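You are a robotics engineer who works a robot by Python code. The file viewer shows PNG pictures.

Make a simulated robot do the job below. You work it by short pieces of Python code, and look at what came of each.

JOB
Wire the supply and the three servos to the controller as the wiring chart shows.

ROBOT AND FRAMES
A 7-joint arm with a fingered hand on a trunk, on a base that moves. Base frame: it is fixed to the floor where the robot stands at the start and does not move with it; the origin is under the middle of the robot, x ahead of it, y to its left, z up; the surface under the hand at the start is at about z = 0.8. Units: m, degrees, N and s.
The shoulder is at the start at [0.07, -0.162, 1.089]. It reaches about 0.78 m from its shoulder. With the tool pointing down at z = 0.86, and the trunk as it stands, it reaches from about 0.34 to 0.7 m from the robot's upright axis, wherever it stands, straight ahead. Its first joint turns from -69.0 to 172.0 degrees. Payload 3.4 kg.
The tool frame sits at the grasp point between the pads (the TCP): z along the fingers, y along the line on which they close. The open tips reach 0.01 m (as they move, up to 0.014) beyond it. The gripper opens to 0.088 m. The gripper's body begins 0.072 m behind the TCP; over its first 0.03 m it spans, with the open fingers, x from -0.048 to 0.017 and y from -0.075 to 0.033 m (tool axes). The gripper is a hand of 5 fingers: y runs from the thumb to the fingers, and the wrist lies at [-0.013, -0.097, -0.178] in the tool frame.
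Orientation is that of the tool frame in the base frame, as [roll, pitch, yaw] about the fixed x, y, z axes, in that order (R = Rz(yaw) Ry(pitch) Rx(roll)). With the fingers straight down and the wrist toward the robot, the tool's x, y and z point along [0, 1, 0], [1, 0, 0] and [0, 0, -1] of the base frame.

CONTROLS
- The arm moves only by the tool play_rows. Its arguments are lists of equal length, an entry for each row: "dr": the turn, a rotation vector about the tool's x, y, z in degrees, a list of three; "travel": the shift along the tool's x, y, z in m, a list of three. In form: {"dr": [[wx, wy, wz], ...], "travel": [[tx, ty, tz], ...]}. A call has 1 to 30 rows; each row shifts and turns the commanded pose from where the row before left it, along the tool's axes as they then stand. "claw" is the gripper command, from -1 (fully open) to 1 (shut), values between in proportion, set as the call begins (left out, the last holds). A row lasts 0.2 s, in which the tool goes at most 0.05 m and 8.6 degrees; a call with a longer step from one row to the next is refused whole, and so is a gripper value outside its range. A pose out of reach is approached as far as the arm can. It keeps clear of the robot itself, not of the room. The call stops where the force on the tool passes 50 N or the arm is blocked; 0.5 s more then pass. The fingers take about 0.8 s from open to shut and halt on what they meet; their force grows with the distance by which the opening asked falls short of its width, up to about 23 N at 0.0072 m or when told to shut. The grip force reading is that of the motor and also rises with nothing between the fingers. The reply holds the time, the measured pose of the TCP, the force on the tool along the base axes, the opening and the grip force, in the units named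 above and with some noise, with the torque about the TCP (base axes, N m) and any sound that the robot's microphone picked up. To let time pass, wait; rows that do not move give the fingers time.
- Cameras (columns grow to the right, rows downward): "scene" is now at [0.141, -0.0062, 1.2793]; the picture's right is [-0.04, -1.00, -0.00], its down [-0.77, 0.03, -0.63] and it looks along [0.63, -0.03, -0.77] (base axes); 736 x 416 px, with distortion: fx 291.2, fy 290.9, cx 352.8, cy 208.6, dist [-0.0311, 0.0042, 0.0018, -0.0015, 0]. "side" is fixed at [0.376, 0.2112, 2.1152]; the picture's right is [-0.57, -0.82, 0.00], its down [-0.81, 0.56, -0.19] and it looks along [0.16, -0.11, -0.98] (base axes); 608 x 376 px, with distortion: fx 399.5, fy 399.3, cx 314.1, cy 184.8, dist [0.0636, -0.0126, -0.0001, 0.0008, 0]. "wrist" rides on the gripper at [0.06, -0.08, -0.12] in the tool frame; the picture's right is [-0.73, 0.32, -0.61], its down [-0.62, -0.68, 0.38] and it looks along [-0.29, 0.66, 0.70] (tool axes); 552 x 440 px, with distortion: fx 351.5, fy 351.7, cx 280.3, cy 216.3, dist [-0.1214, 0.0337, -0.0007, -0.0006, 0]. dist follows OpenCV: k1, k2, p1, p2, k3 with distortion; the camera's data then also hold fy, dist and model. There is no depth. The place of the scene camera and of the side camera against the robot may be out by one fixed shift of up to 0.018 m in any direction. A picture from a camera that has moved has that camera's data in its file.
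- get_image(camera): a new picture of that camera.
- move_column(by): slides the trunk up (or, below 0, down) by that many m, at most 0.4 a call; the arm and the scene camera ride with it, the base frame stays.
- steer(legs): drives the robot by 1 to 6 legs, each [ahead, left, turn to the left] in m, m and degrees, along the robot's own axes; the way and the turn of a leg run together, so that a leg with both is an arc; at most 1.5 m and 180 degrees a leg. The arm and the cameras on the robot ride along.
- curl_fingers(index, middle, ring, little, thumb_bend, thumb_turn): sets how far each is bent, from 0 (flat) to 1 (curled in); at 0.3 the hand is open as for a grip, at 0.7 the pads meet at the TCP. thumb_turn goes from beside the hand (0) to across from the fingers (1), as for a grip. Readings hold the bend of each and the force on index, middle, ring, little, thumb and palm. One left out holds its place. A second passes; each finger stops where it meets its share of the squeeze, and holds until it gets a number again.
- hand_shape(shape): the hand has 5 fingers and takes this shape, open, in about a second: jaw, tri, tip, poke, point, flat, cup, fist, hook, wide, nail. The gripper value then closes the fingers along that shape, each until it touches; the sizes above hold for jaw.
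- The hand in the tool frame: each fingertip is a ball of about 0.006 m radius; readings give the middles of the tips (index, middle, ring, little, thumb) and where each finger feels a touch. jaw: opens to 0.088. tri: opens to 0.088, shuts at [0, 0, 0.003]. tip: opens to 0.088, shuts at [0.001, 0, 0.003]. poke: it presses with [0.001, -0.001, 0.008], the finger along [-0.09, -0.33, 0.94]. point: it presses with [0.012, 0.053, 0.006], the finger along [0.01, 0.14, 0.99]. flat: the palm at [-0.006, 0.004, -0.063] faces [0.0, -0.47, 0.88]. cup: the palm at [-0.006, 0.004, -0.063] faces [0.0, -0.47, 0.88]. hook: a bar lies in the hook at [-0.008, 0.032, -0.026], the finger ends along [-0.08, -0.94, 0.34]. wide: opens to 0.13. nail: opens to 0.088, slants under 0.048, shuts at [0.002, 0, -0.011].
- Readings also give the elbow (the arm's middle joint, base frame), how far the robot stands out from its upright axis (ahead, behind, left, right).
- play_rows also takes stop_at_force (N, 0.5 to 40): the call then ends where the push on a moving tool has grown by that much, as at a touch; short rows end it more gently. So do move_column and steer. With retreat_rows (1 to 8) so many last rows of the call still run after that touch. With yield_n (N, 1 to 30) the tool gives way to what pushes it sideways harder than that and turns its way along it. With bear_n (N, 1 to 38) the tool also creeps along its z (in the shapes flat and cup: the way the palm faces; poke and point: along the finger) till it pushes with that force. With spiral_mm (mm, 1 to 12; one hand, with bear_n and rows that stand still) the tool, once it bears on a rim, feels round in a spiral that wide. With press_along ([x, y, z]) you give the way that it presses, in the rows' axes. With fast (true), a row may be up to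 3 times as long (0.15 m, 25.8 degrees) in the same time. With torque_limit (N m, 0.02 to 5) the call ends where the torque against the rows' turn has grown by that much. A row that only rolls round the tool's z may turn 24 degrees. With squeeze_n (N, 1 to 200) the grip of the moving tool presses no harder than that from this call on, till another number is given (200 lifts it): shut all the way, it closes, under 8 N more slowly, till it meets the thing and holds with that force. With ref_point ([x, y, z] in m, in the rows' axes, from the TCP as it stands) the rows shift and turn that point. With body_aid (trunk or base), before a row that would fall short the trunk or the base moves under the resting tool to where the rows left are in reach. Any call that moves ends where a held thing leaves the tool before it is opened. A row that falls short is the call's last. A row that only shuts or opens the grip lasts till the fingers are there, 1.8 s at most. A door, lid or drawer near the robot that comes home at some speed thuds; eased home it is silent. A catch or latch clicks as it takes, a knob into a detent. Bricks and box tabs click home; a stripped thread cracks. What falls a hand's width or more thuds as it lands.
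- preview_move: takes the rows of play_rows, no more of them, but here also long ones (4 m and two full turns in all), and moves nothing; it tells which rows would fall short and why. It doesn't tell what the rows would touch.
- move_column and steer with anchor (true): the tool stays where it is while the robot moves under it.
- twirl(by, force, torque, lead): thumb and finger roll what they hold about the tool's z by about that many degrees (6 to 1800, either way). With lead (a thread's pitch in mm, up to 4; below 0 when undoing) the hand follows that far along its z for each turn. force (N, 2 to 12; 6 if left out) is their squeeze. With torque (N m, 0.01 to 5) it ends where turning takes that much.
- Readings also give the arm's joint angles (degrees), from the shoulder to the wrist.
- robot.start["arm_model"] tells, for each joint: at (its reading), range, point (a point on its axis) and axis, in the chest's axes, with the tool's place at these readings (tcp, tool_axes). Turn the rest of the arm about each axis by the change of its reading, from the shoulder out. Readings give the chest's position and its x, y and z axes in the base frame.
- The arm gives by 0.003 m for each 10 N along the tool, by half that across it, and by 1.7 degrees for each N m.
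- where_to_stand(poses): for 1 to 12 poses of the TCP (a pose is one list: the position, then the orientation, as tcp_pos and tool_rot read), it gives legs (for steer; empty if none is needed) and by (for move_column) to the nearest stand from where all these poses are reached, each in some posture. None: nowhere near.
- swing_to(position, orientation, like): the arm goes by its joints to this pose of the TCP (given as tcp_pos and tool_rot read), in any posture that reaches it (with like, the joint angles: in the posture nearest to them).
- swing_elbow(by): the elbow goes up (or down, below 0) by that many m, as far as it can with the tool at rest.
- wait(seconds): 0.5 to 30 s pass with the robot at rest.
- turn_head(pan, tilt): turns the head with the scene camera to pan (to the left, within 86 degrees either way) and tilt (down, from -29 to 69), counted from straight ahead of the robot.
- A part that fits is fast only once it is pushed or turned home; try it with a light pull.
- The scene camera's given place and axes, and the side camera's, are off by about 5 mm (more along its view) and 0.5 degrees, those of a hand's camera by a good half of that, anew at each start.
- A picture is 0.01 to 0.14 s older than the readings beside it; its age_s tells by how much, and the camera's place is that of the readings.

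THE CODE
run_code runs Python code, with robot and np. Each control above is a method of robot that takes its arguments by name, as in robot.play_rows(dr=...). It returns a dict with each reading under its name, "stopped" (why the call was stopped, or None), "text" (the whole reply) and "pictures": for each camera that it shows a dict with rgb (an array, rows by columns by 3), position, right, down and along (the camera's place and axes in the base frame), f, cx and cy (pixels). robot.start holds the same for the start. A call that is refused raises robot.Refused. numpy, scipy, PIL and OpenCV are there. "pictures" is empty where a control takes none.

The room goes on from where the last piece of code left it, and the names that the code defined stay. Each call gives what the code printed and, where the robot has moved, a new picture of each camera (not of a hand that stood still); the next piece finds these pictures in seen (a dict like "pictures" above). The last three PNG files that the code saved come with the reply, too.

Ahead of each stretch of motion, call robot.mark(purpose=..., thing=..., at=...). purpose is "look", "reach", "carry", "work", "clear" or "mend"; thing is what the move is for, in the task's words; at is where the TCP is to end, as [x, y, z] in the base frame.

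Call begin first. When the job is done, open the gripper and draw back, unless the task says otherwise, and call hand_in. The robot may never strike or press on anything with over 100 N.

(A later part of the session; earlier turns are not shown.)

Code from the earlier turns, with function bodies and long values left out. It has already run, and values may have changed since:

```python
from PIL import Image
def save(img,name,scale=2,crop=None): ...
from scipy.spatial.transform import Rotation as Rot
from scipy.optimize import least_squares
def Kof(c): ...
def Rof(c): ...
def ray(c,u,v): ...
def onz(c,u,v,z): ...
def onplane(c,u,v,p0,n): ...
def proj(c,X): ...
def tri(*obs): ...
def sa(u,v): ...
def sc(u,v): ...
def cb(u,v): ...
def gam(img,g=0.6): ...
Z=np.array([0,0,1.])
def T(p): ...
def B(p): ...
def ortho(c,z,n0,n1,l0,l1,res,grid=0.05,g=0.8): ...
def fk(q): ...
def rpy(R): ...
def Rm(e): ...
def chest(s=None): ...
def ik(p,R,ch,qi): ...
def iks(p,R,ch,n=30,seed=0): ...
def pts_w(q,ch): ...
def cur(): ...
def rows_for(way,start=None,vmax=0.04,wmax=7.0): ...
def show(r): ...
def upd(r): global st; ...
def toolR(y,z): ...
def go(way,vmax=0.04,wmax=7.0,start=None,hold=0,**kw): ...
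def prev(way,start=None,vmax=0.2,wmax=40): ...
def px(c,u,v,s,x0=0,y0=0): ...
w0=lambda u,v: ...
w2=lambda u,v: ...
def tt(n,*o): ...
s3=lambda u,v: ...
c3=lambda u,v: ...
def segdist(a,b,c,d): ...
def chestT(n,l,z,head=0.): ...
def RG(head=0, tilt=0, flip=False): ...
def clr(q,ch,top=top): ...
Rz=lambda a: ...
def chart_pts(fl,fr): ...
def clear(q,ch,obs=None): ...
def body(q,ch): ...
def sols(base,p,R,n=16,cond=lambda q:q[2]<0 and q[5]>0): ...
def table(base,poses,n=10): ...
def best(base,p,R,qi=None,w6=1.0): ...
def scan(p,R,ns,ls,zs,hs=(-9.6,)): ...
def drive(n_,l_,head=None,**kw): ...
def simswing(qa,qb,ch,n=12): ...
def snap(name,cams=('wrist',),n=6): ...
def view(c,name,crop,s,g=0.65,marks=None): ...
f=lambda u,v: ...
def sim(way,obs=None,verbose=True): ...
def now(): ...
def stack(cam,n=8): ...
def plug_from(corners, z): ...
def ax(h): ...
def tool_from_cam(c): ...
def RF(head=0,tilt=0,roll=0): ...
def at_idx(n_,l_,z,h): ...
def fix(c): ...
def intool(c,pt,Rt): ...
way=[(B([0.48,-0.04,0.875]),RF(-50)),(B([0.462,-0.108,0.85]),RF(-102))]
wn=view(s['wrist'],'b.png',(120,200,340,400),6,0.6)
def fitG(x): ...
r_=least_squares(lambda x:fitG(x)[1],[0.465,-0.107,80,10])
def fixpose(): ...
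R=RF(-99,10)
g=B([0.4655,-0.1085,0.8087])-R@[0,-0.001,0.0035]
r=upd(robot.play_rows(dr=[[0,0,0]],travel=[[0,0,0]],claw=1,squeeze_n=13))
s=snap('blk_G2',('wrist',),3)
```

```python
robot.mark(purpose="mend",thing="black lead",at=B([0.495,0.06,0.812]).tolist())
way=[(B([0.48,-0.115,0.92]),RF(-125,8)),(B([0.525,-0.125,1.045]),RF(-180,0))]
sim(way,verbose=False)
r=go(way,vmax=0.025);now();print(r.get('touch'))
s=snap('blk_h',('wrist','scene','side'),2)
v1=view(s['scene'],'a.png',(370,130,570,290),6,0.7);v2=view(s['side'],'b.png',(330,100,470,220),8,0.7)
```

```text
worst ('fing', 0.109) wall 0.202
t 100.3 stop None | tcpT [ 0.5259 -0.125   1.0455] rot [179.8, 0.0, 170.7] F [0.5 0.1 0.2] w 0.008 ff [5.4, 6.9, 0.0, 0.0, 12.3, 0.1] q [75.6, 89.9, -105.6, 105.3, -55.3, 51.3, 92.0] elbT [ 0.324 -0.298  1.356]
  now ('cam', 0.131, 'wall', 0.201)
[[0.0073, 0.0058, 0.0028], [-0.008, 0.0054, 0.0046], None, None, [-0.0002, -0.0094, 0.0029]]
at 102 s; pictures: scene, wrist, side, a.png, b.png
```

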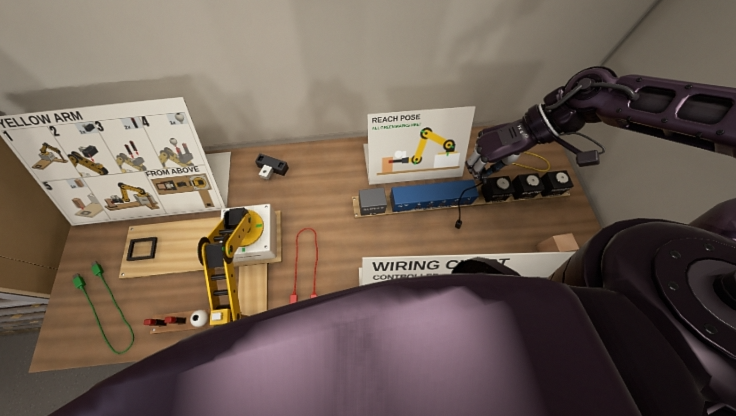

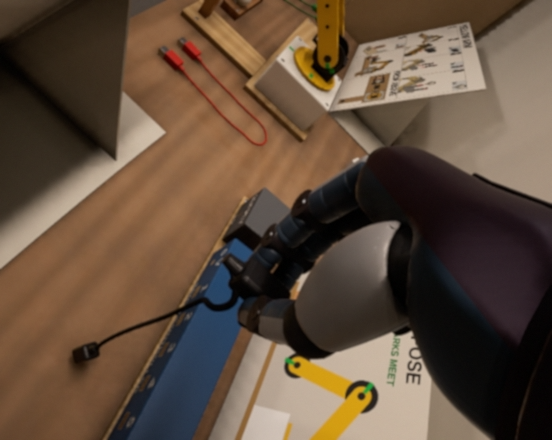

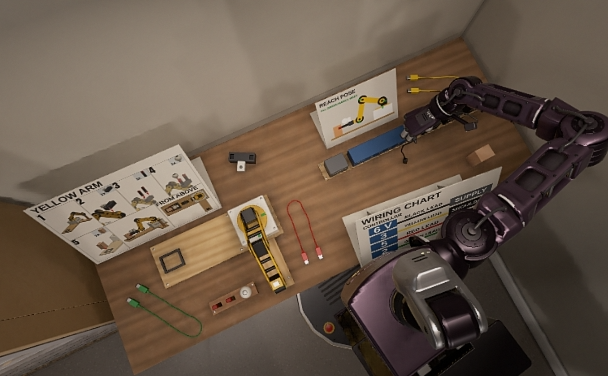

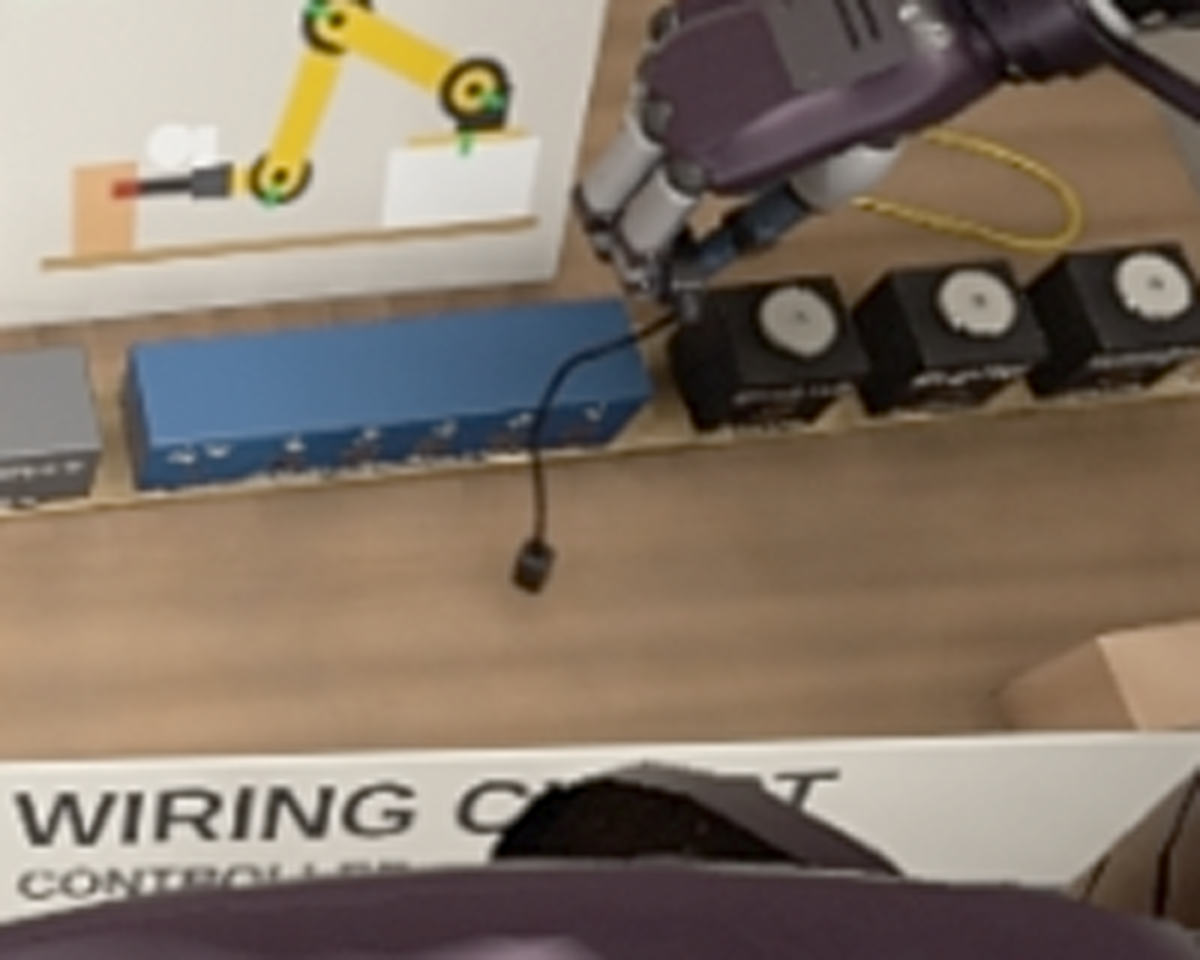

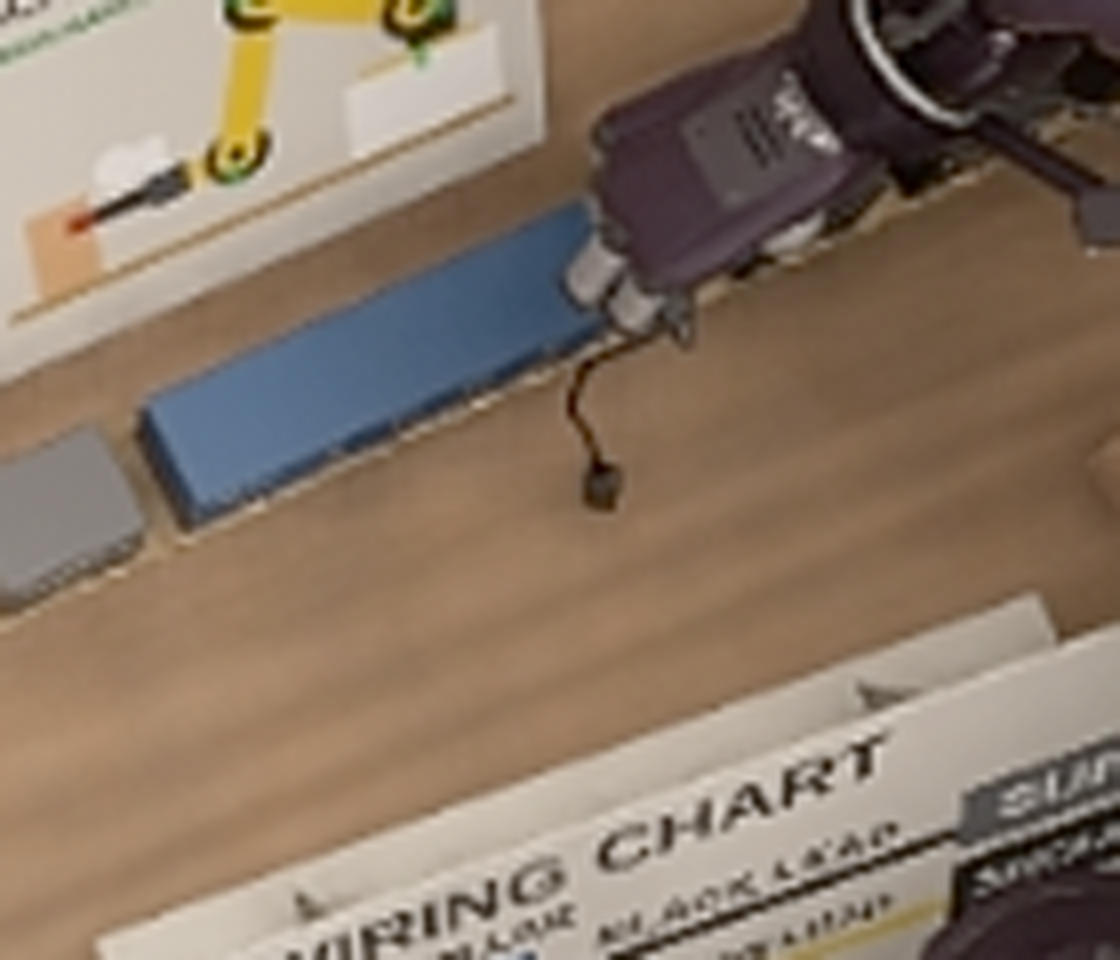

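```python
cs=fix(s['scene'])
tt('F',(cs,)+v1(533,568)[1:],(s['wrist'],86,352))
tt('Frear',(cs,)+v1(538,548)[1:],(s['wrist'],99,346))
tt('kink',(cs,)+v1(572,362)[1:],(s['wrist'],203,301))
way=[(B([0.535,-0.12,1.02]),RF(-180,0)),(B([0.535,-0.03,0.985]),RF(-182,0)),(B([0.52,0.04,0.92]),RF(-186,4)),(B([0.50,0.085,0.84]),RF(-190,6))]
sim(way);prev(way)
```

```text
F [ 0.4973 -0.1504  0.8261] [0.0007, 0.0007]
Frear [ 0.4998 -0.1454  0.8476] [0.0019, 0.0019]
kink [ 0.5207 -0.1197  0.9792] [0.0002, 0.0002]
  sim [ 0.535 -0.12   1.02 ] [  73.   85. -107.  101.  -53.   48.   89.] [ 0.34 -0.29  1.34] ('cam', 0.123, 'wall', 0.207)
  sim [ 0.535 -0.03   0.985] [  71.   75. -112.  108.  -65.   31.  108.] [ 0.39 -0.27  1.32] ('cam', 0.099, 'wall', 0.231)
  sim [0.52 0.04 0.92] [  67.   59. -119.  103.  -74.   17.  125.] [ 0.45 -0.22  1.28] ('cam', 0.075, 'wall', 0.28)
  sim [0.5   0.085 0.84 ] [  56.   45. -120.   90.  -74.    6.  130.] [ 0.46 -0.17  1.22] ('cam', 0.077, 'wall', 0.333)
  worst ('cam', 0.075) wall 0.207
every row is in reach
fingertips at the last pose, as now bent (base frame): [[0.505, 0.01, 0.835], [0.518, 0.004, 0.834], [0.533, -0.013, 0.89], [0.542, -0.018, 0.894], [0.504, -0.012, 0.835]]
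at 102 s; pictures: scene, wrist, side
```

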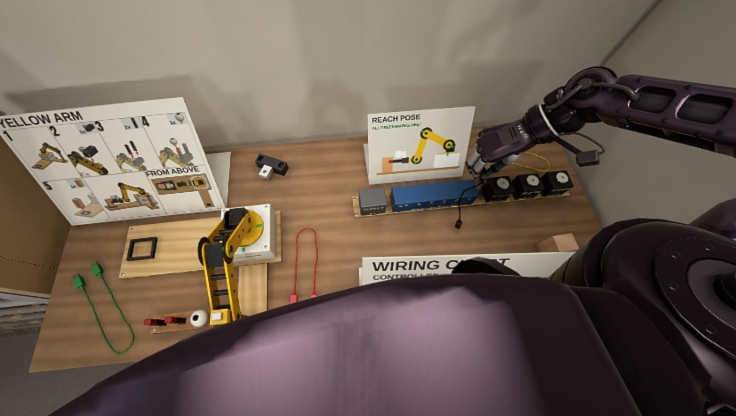

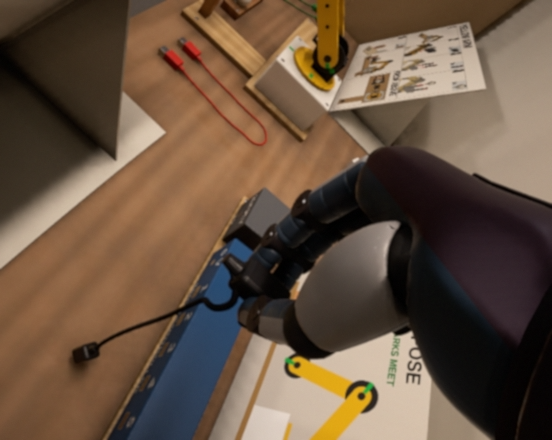

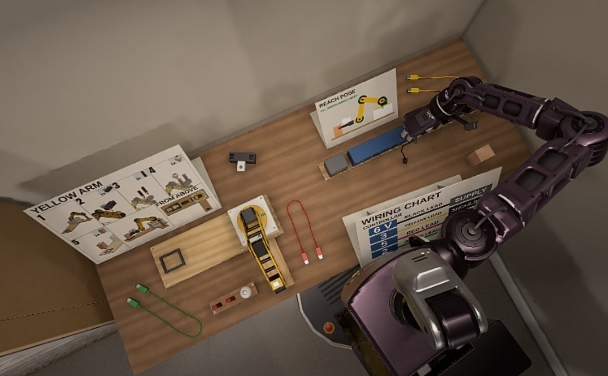

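```python
way=[(B([0.535,-0.105,1.025]),RF(-180,0),0.012),(B([0.535,-0.025,0.995]),RF(-182,0),0.015),(B([0.52,0.045,0.925]),RF(-190,4),0.018),(B([0.505,0.08,0.85]),RF(-205,6),0.018),(B([0.505,0.07,0.825]),RF(-205,6),0.012)]
sim(way,verbose=False)
r=go(way);now();print(r.get('touch'))
s=snap('blk_l',('wrist','scene','side'),4)
Image.fromarray(ortho(fix(s['side']),0.805,0.38,0.66,-0.25,0.2,0.00035,0.02,0.7)).save('a.png')
view(s['wrist'],'b.png',(0,0,552,440),2.5,0.7)
```

```text
worst ('fore', 0.039) wall 0.208
t 107.1 stop None | tcpT [0.5041 0.0676 0.8238] rot [-179.9, -5.7, 145.1] F [-3.5  0.6  2.8] w 0.0076 ff [5.8, 7.5, 0.0, 3.6, 13.3, 0.0] q [25.3, 49.9, -79.0, 90.3, -115.8, 17.9, 161.2] elbT [ 0.379 -0.198  1.172]
  now ('fore', 0.029, 'wall', 0.302)
[[0.0065, 0.0057, 0.0033], [-0.006, 0.0052, 0.0041], None, [-0.0429, 0.0138, -0.0492], [0.0005, -0.0094, 0.0027]]
at 107 s; pictures: scene, wrist, side, a.png, b.png
```

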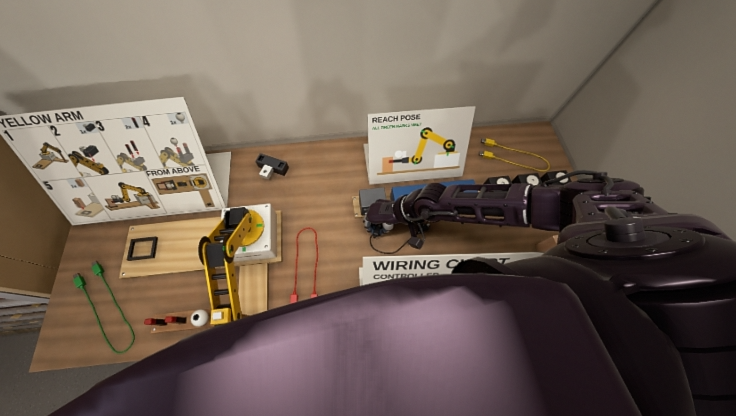

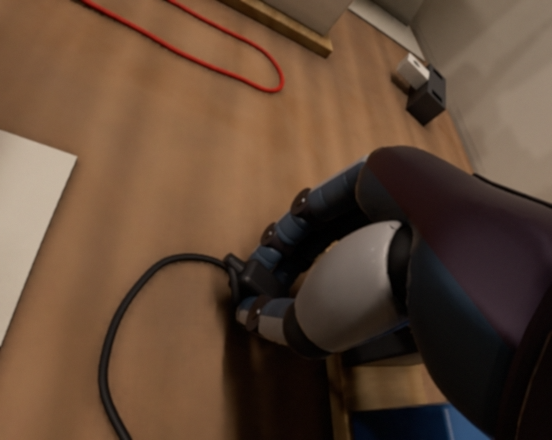

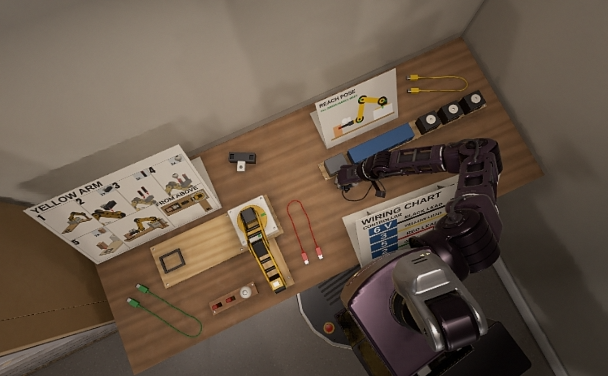

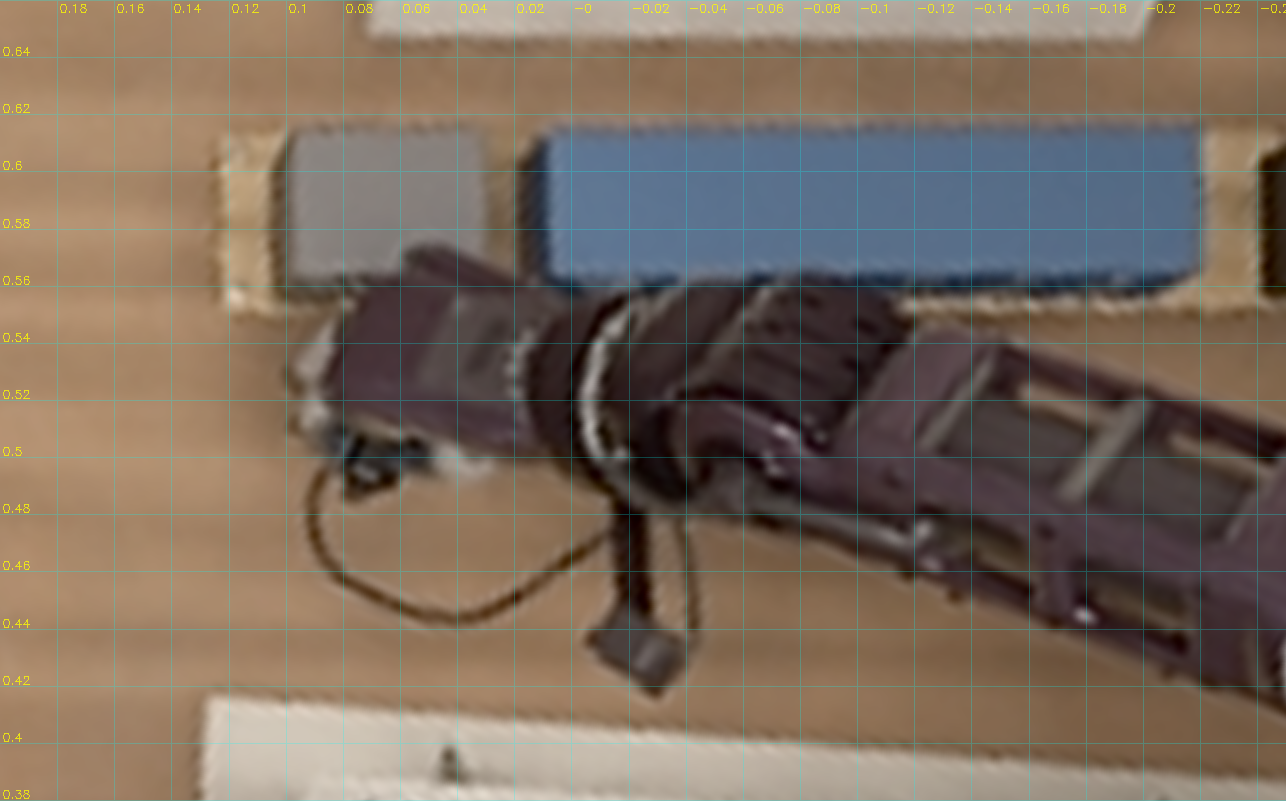

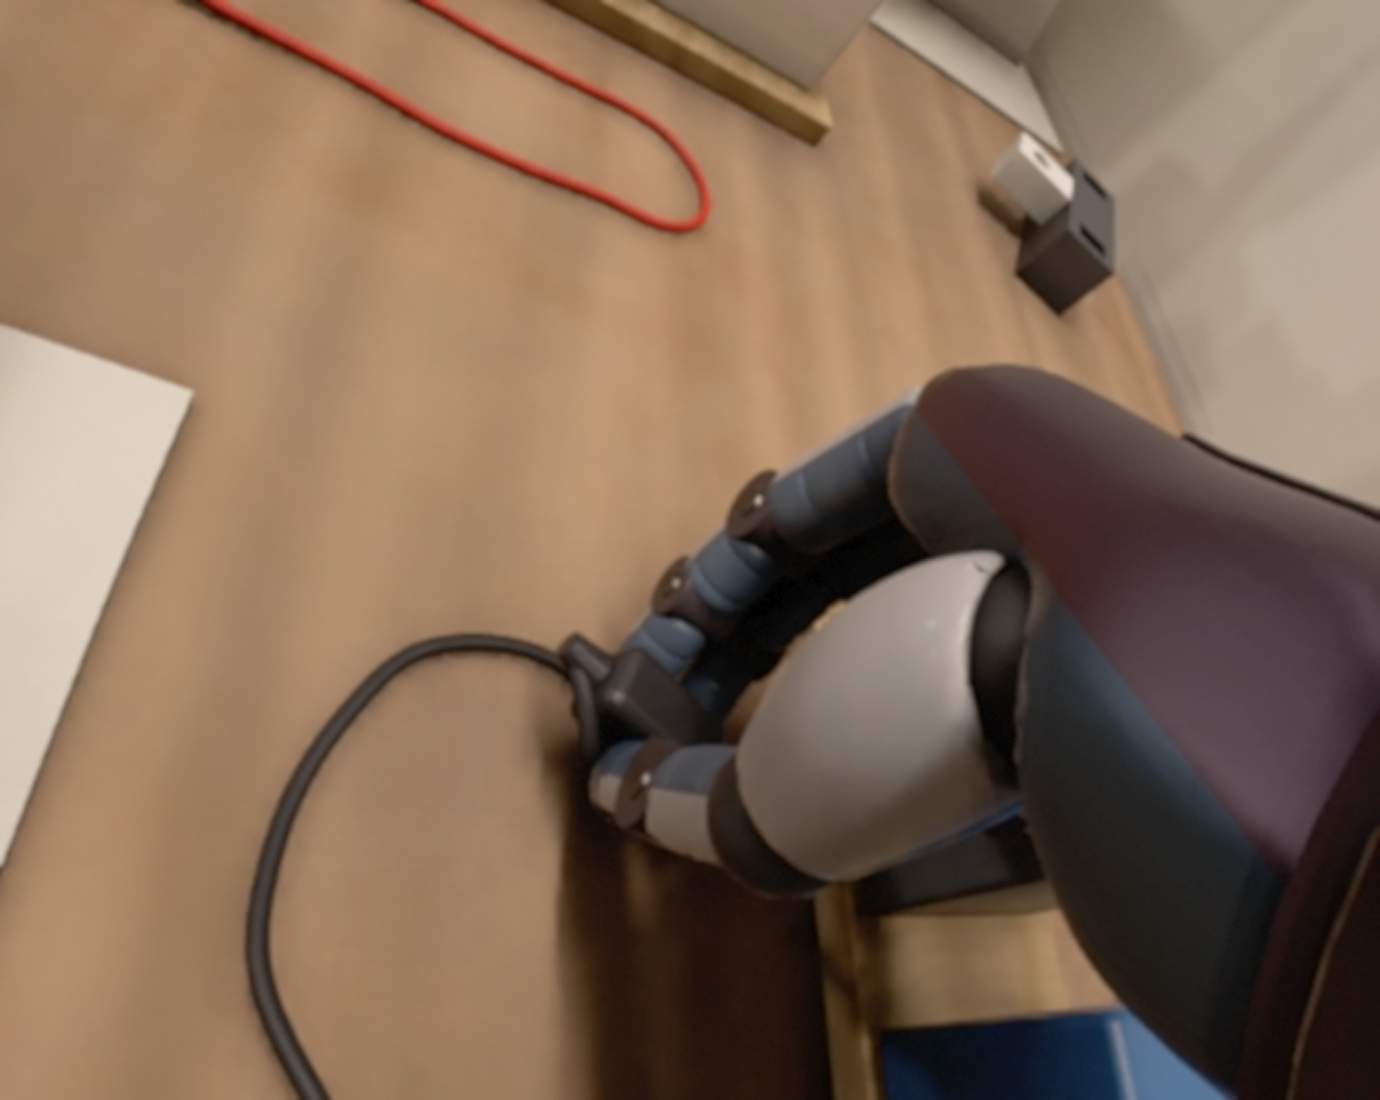

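```python
way=[(B([0.497,0.07,0.85]),RF(-190,6),0.012),(B([0.52,0.14,0.85]),RF(-180,6),0.015),(B([0.555,0.17,0.83]),RF(-180,6),0.012)]
sim(way);prev(way)
```

```text
sim [0.497 0.07  0.85 ] [ 29.  51. -79.  93. -96.  28. 134.] [ 0.39 -0.2   1.18] ('fore', 0.05, 'wall', 0.298)
  sim [0.52 0.14 0.85] [ 36.  39. -80.  84. -95.  37. 129.] [ 0.43 -0.14  1.16] ('up', 0.064, 'wall', 0.357)
  sim [0.555 0.17  0.83 ] [ 37.  29. -77.  69. -89.  40. 119.] [ 0.44 -0.09  1.15] ('up', 0.059, 'wall', 0.407)
  worst ('fore', 0.05) wall 0.298
every row is in reach
fingertips at the last pose, as now bent (base frame): [[0.573, 0.085, 0.826], [0.585, 0.082, 0.824], [0.605, 0.068, 0.881], [0.615, 0.064, 0.885], [0.576, 0.064, 0.826]]
at 107 s; pictures: scene, wrist, side
```

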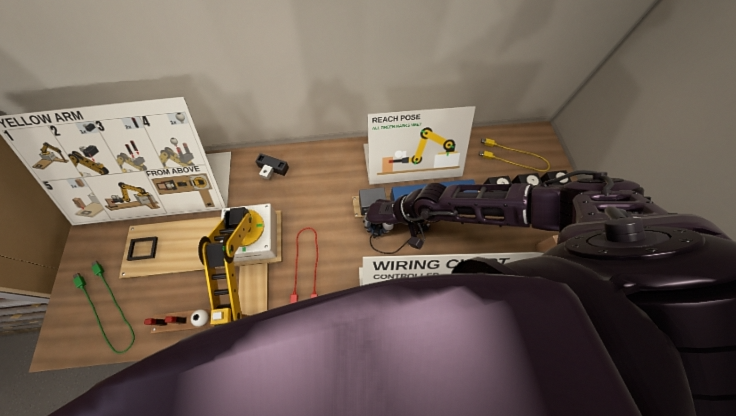

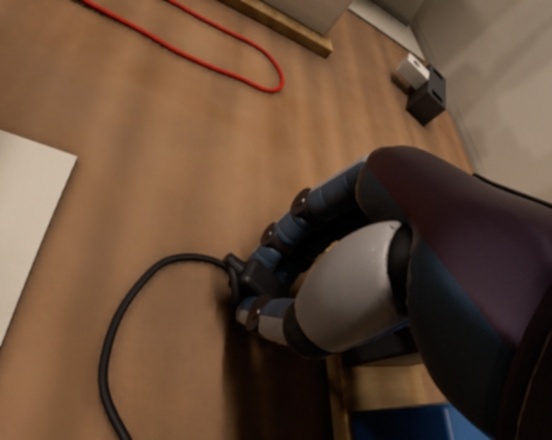

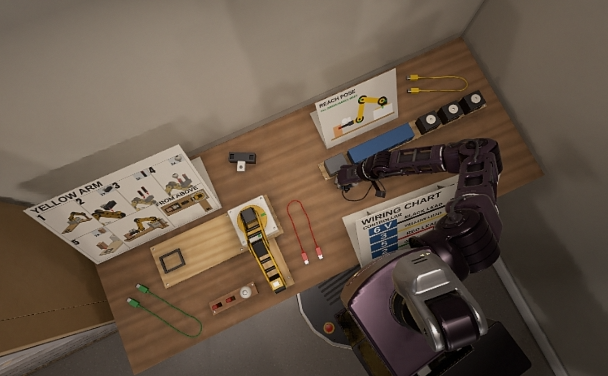

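```python
robot.mark(purpose="mend",thing="black lead",at=B([0.555,0.17,0.813]).tolist())
r=go(way);now();print(r.get('touch'))
s=snap('blk_l2',('wrist','scene','side'),4)
Image.fromarray(ortho(fix(s['side']),0.805,0.38,0.66,-0.15,0.3,0.00035,0.02,0.7)).save('a.png')
view(s['wrist'],'b.png',(0,0,552,440),2.5,0.7)
```

```text
t 110.1 stop None | tcpT [0.5584 0.1754 0.8292] rot [179.9, -6.4, 170.4] F [ 0.1  0.3 -0.8] w 0.0076 ff [5.8, 7.4, 0.0, 0.1, 13.2, 0.0] q [40.1, 28.7, -82.6, 67.6, -84.3, 37.2, 118.7] elbT [ 0.453 -0.088  1.152]
  now ('up', 0.07, 'wall', 0.412)
[[0.0069, 0.0065, 0.0021], [-0.0056, 0.0052, 0.0043], None, None, [0.0001, -0.0092, 0.0032]]
at 110 s; pictures: scene, wrist, side, a.png, b.png
```

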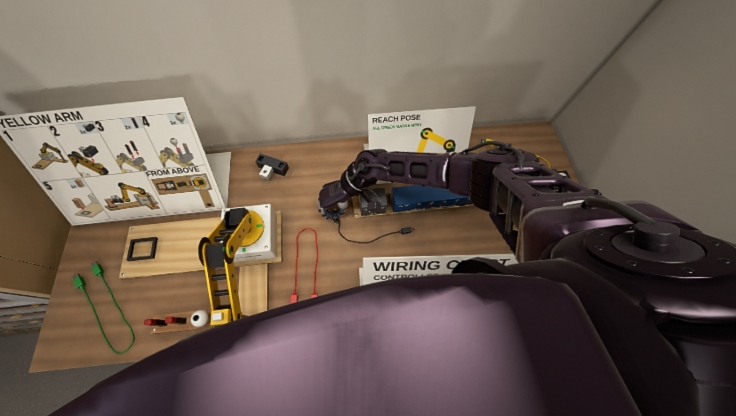

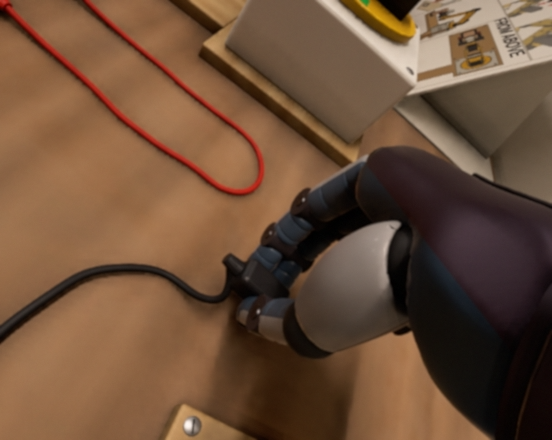

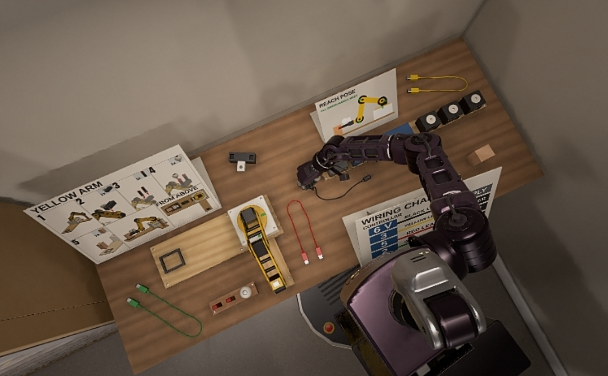

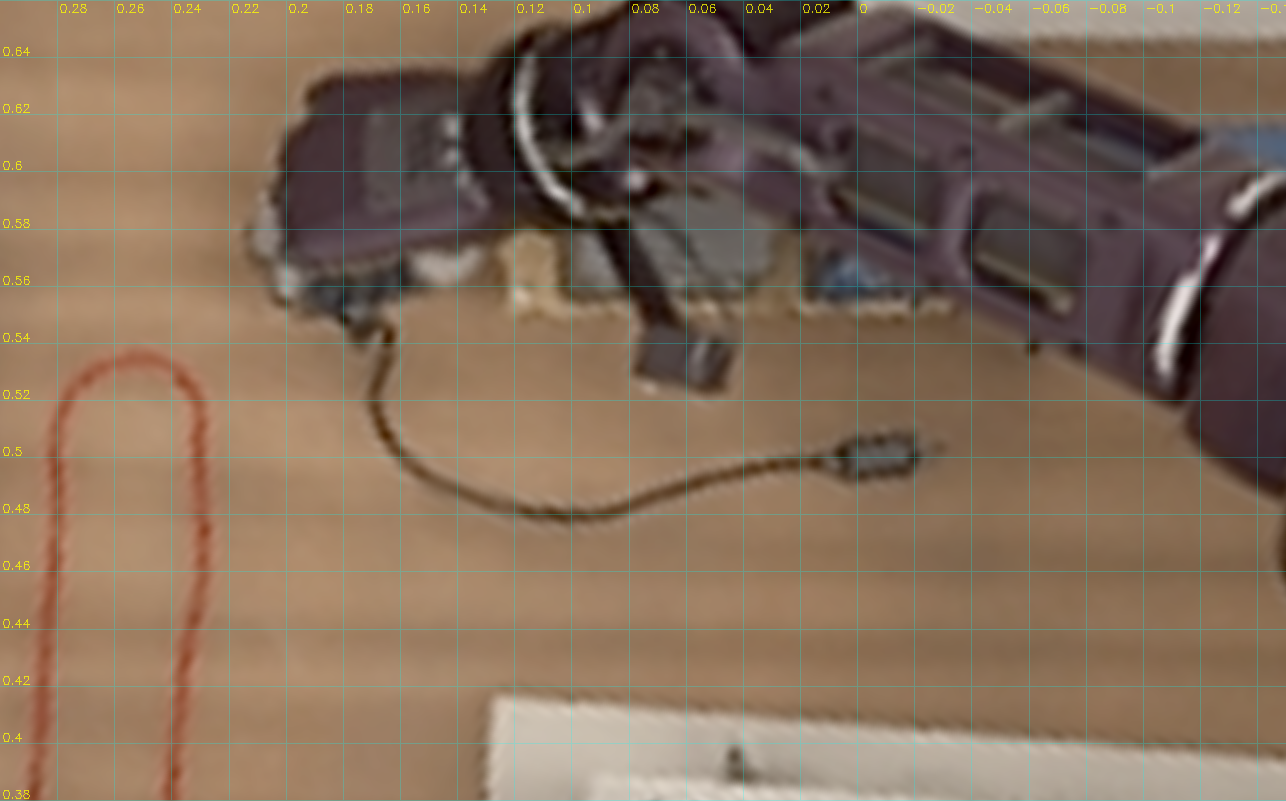

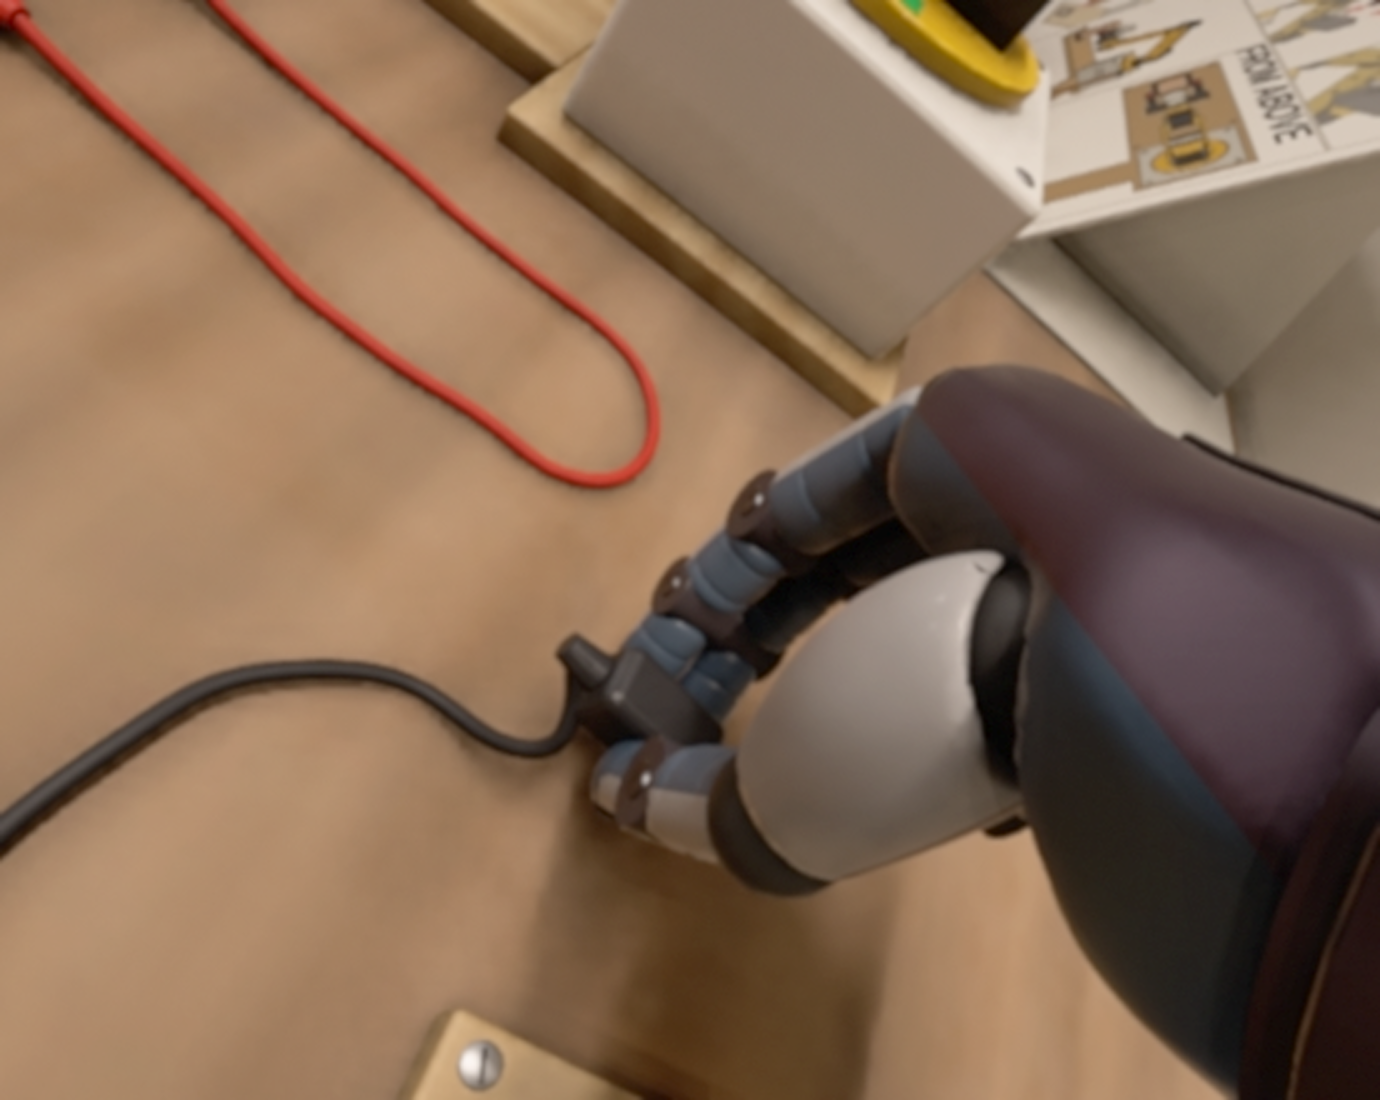

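```python
r=go([(B([0.575,0.178,0.816]),RF(-183,0),0.005),(B([0.585,0.178,0.8105]),RF(-185,-3),0.003)],stop_at_force=4);print(r.get('touch'))
c=robot.get_image(camera='wrist')['pictures']['wrist'];view(c,'a.png',(140,190,340,370),6,0.6)
r=upd(robot.play_rows(dr=[[0,0,0]],travel=[[0,0,0]],claw=0.25))
c=robot.get_image(camera='wrist')['pictures']['wrist'];view(c,'b.png',(140,190,340,370),6,0.6)
```

```text
t 112.8 stop None | tcpT [0.5834 0.1742 0.8101] rot [179.9, 3.2, 165.3] F [-0.2 -0.   1.1] w 0.0076 ff [6.0, 7.8, 0.0, 0.1, 13.8, 0.0] q [38.8, 28.1, -84.2, 66.4, -94.2, 25.5, 124.8] elbT [ 0.448 -0.083  1.147]
[[0.0063, 0.0066, 0.0029], [-0.0064, 0.0053, 0.0046], None, None, [-0.0006, -0.0087, 0.0032]]
t 114.6 stop None | tcpT [0.584  0.1748 0.8102] rot [179.9, 3.2, 165.3] F [ 0.4 -0.8  1.6] w 0.0343 ff [0.0, 0.0, 0.0, 0.0, 1.2, 0.1] q [38.8, 27.9, -84.1, 66.2, -94.0, 25.6, 124.6] elbT [ 0.444 -0.083  1.15 ]
at 115 s; pictures: scene, wrist, side, a.png, b.png
```

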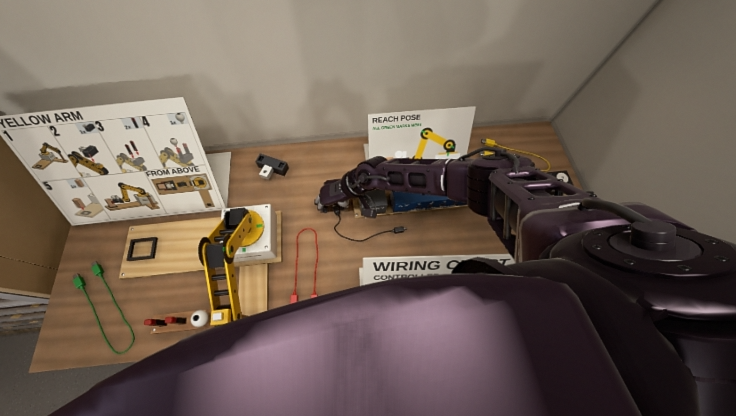

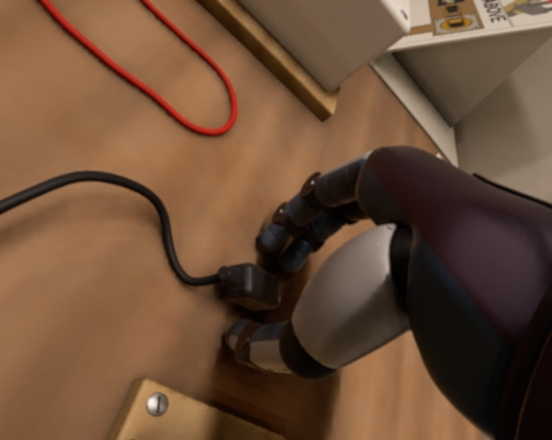

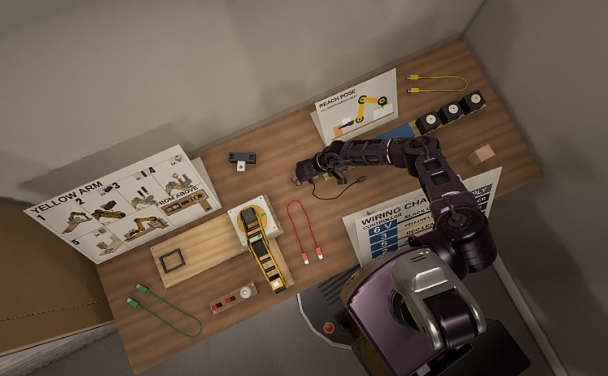

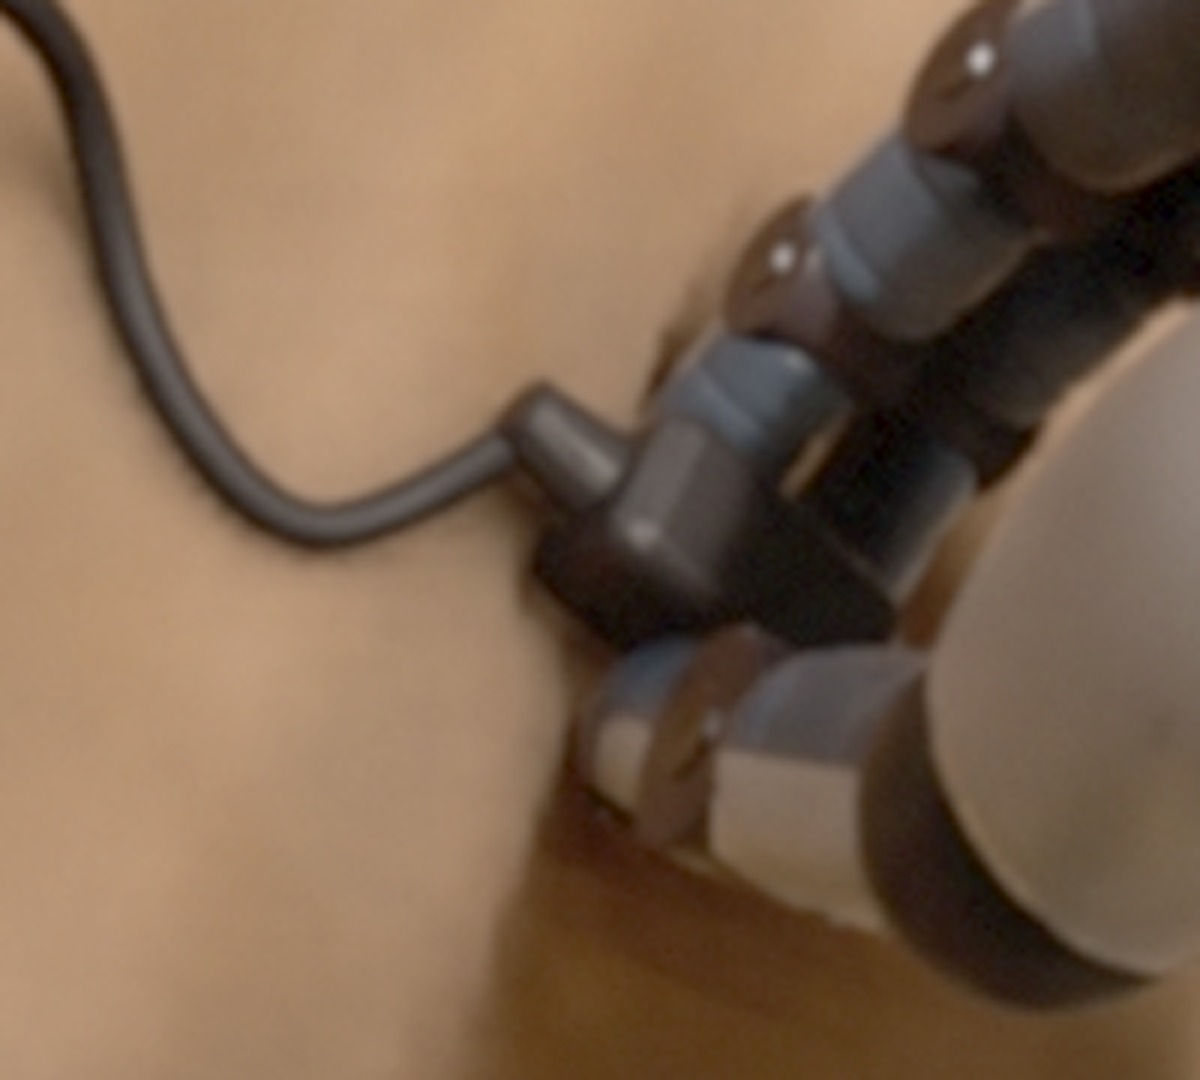

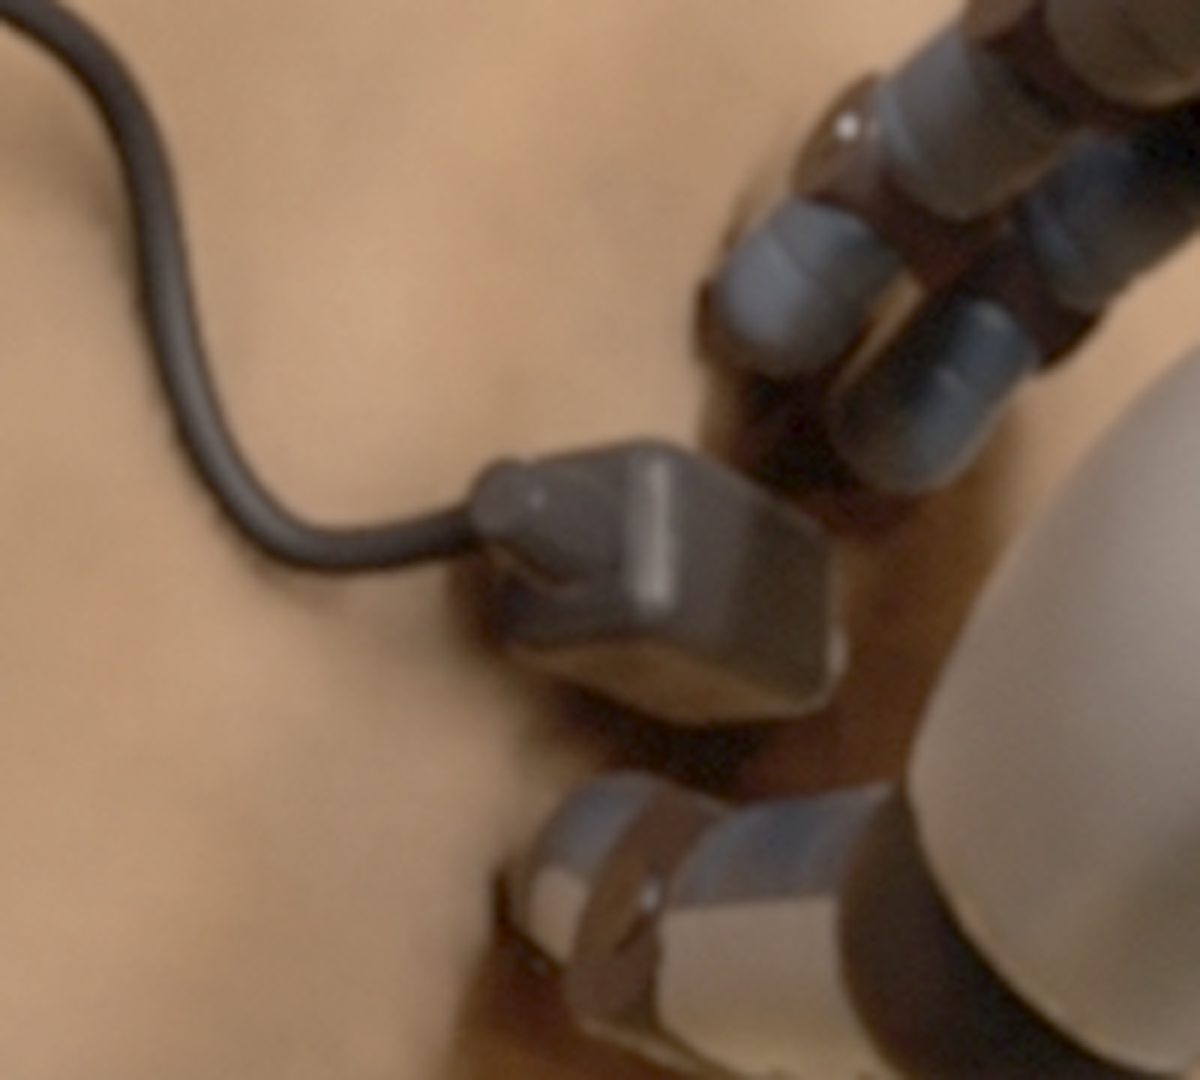

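```python
snap('blk_rel',('wrist',),3)
way=[(B([0.58,0.176,0.85]),RF(-180)),(B([0.56,0.17,0.88]),RF(-90)),(B([0.575,0.175,0.855]),RF(10,-10)),(B([0.58,0.175,0.812]),RF(10,-20))]
sim(way);prev(way)
scan([0.582,0.175,0.812],RF(10,-20),(0.15,0.18),(0.22,0.28),(1.36,),(0,))
scan([0.54,0.07,0.83],RF(0,0),(0.15,0.18),(0.22,0.28),(1.36,),(0,))
scan([0.50,0.0,0.81],RF(-85,0),(0.15,0.18),(0.22,0.28),(1.36,),(0,))
```

```text
sim [0.58  0.176 0.85 ] [ 43.  31. -84.  74. -91.  33. 125.] [ 0.46 -0.1   1.17] ('up', 0.086, 'wall', 0.401)
  sim [0.56 0.17 0.88] [  60.    9. -105.   47.  -71.   81.   44.] [0.51 0.02 1.21] ('up', 0.139, 'wall', 0.502)
  unreachable [0.566 0.172 0.87 ] 0.24
  unreachable [0.568 0.173 0.867] 0.32
  unreachable [0.569 0.173 0.865] 0.29
  unreachable [0.57  0.173 0.863] 0.15
  sim [0.575 0.175 0.855] [  68.  -12. -147.   49.  -80.   75.  -26.] [0.5  0.12 1.23] ('fore', 0.148, 'wall', 0.502)
  unreachable [0.58  0.175 0.812] 1.8
  sim [0.58  0.175 0.812] [  50.  -17. -133.   12.  -89.   81.  -53.] [0.44 0.14 1.17] ('up', 0.062, 'wall', 0.502)
  worst ('up', 0.062) wall 0.401
would fall short: row 6, 8 (row 6: joint 3, 6 at its end (1 is at the shoulder); short by 0.011 m and 31.0 degrees; the last pose is in reach with the trunk moved by -0.15 m; with body_aid the robot looks for a place from which the rows are in reach)
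fingertips at the last pose, as now bent (base frame): [[0.607, 0.05, 0.807], [0.594, 0.052, 0.811], [0.598, 0.079, 0.863], [0.59, 0.081, 0.871], [0.6, 0.098, 0.809]]
(0.15, 0.22, 1.36, 0)  [  58.   -7. -147.   30.  -76.   76.  -48.] [0.48 0.17 1.18] ('up', 0.101, 'wall', 0.574)
(0.15, 0.28, 1.36, 0)  [  64.    3. -147.   47.  -81.   71.  -43.] [0.51 0.18 1.2 ] ('up', 0.133, 'wall', 0.634)
(0.18, 0.22, 1.36, 0)  [  63.   -4. -147.   47.  -79.   74.  -37.] [0.53 0.16 1.2 ] ('up', 0.137, 'wall', 0.574)
(0.18, 0.28, 1.36, 0)  [  66.    5. -147.   58.  -85.   69.  -34.] [0.55 0.17 1.21] ('up', 0.155, 'wall', 0.634)
(0.15, 0.22, 1.36, 0)  [  71.   17. -147.   85. -108.   66.    7.] [0.53 0.05 1.24] ('fore2', 0.115, 'wall', 0.547)
(0.15, 0.28, 1.36, 0)  [  71.   26. -147.   87. -116.   64.    5.] [0.52 0.06 1.25] ('fore2', 0.113, 'wall', 0.556)
(0.18, 0.22, 1.36, 0)  [  70.   17. -147.   90. -112.   68.   14.] [0.56 0.04 1.24] ('fing', 0.115, 'wall', 0.543)
(0.18, 0.28, 1.36, 0)  [  70.   28. -147.   93. -120.   67.   11.] [0.55 0.05 1.24] ('fing', 0.115, 'wall', 0.549)
(0.15, 0.22, 1.36, 0)  [  67.   31. -147.   64.  -47.   54.   16.] [ 0.51 -0.03  1.23] ('fing', 0.061, 'wall', 0.473)
(0.15, 0.28, 1.36, 0)  [  65.   36. -147.   59.  -47.   55.    7.] [0.49 0.   1.23] ('fing', 0.061, 'wall', 0.482)
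(0.18, 0.22, 1.36, 0)  [  67.   33. -147.   72.  -53.   49.   22.] [ 0.53 -0.04  1.24] ('fing', 0.061, 'wall', 0.459)
(0.18, 0.28, 1.36, 0)  [  66.   39. -147.   68.  -53.   51.   13.] [ 0.52 -0.01  1.24] ('fing', 0.061, 'wall', 0.482)
at 115 s; pictures: scene, wrist, side
```

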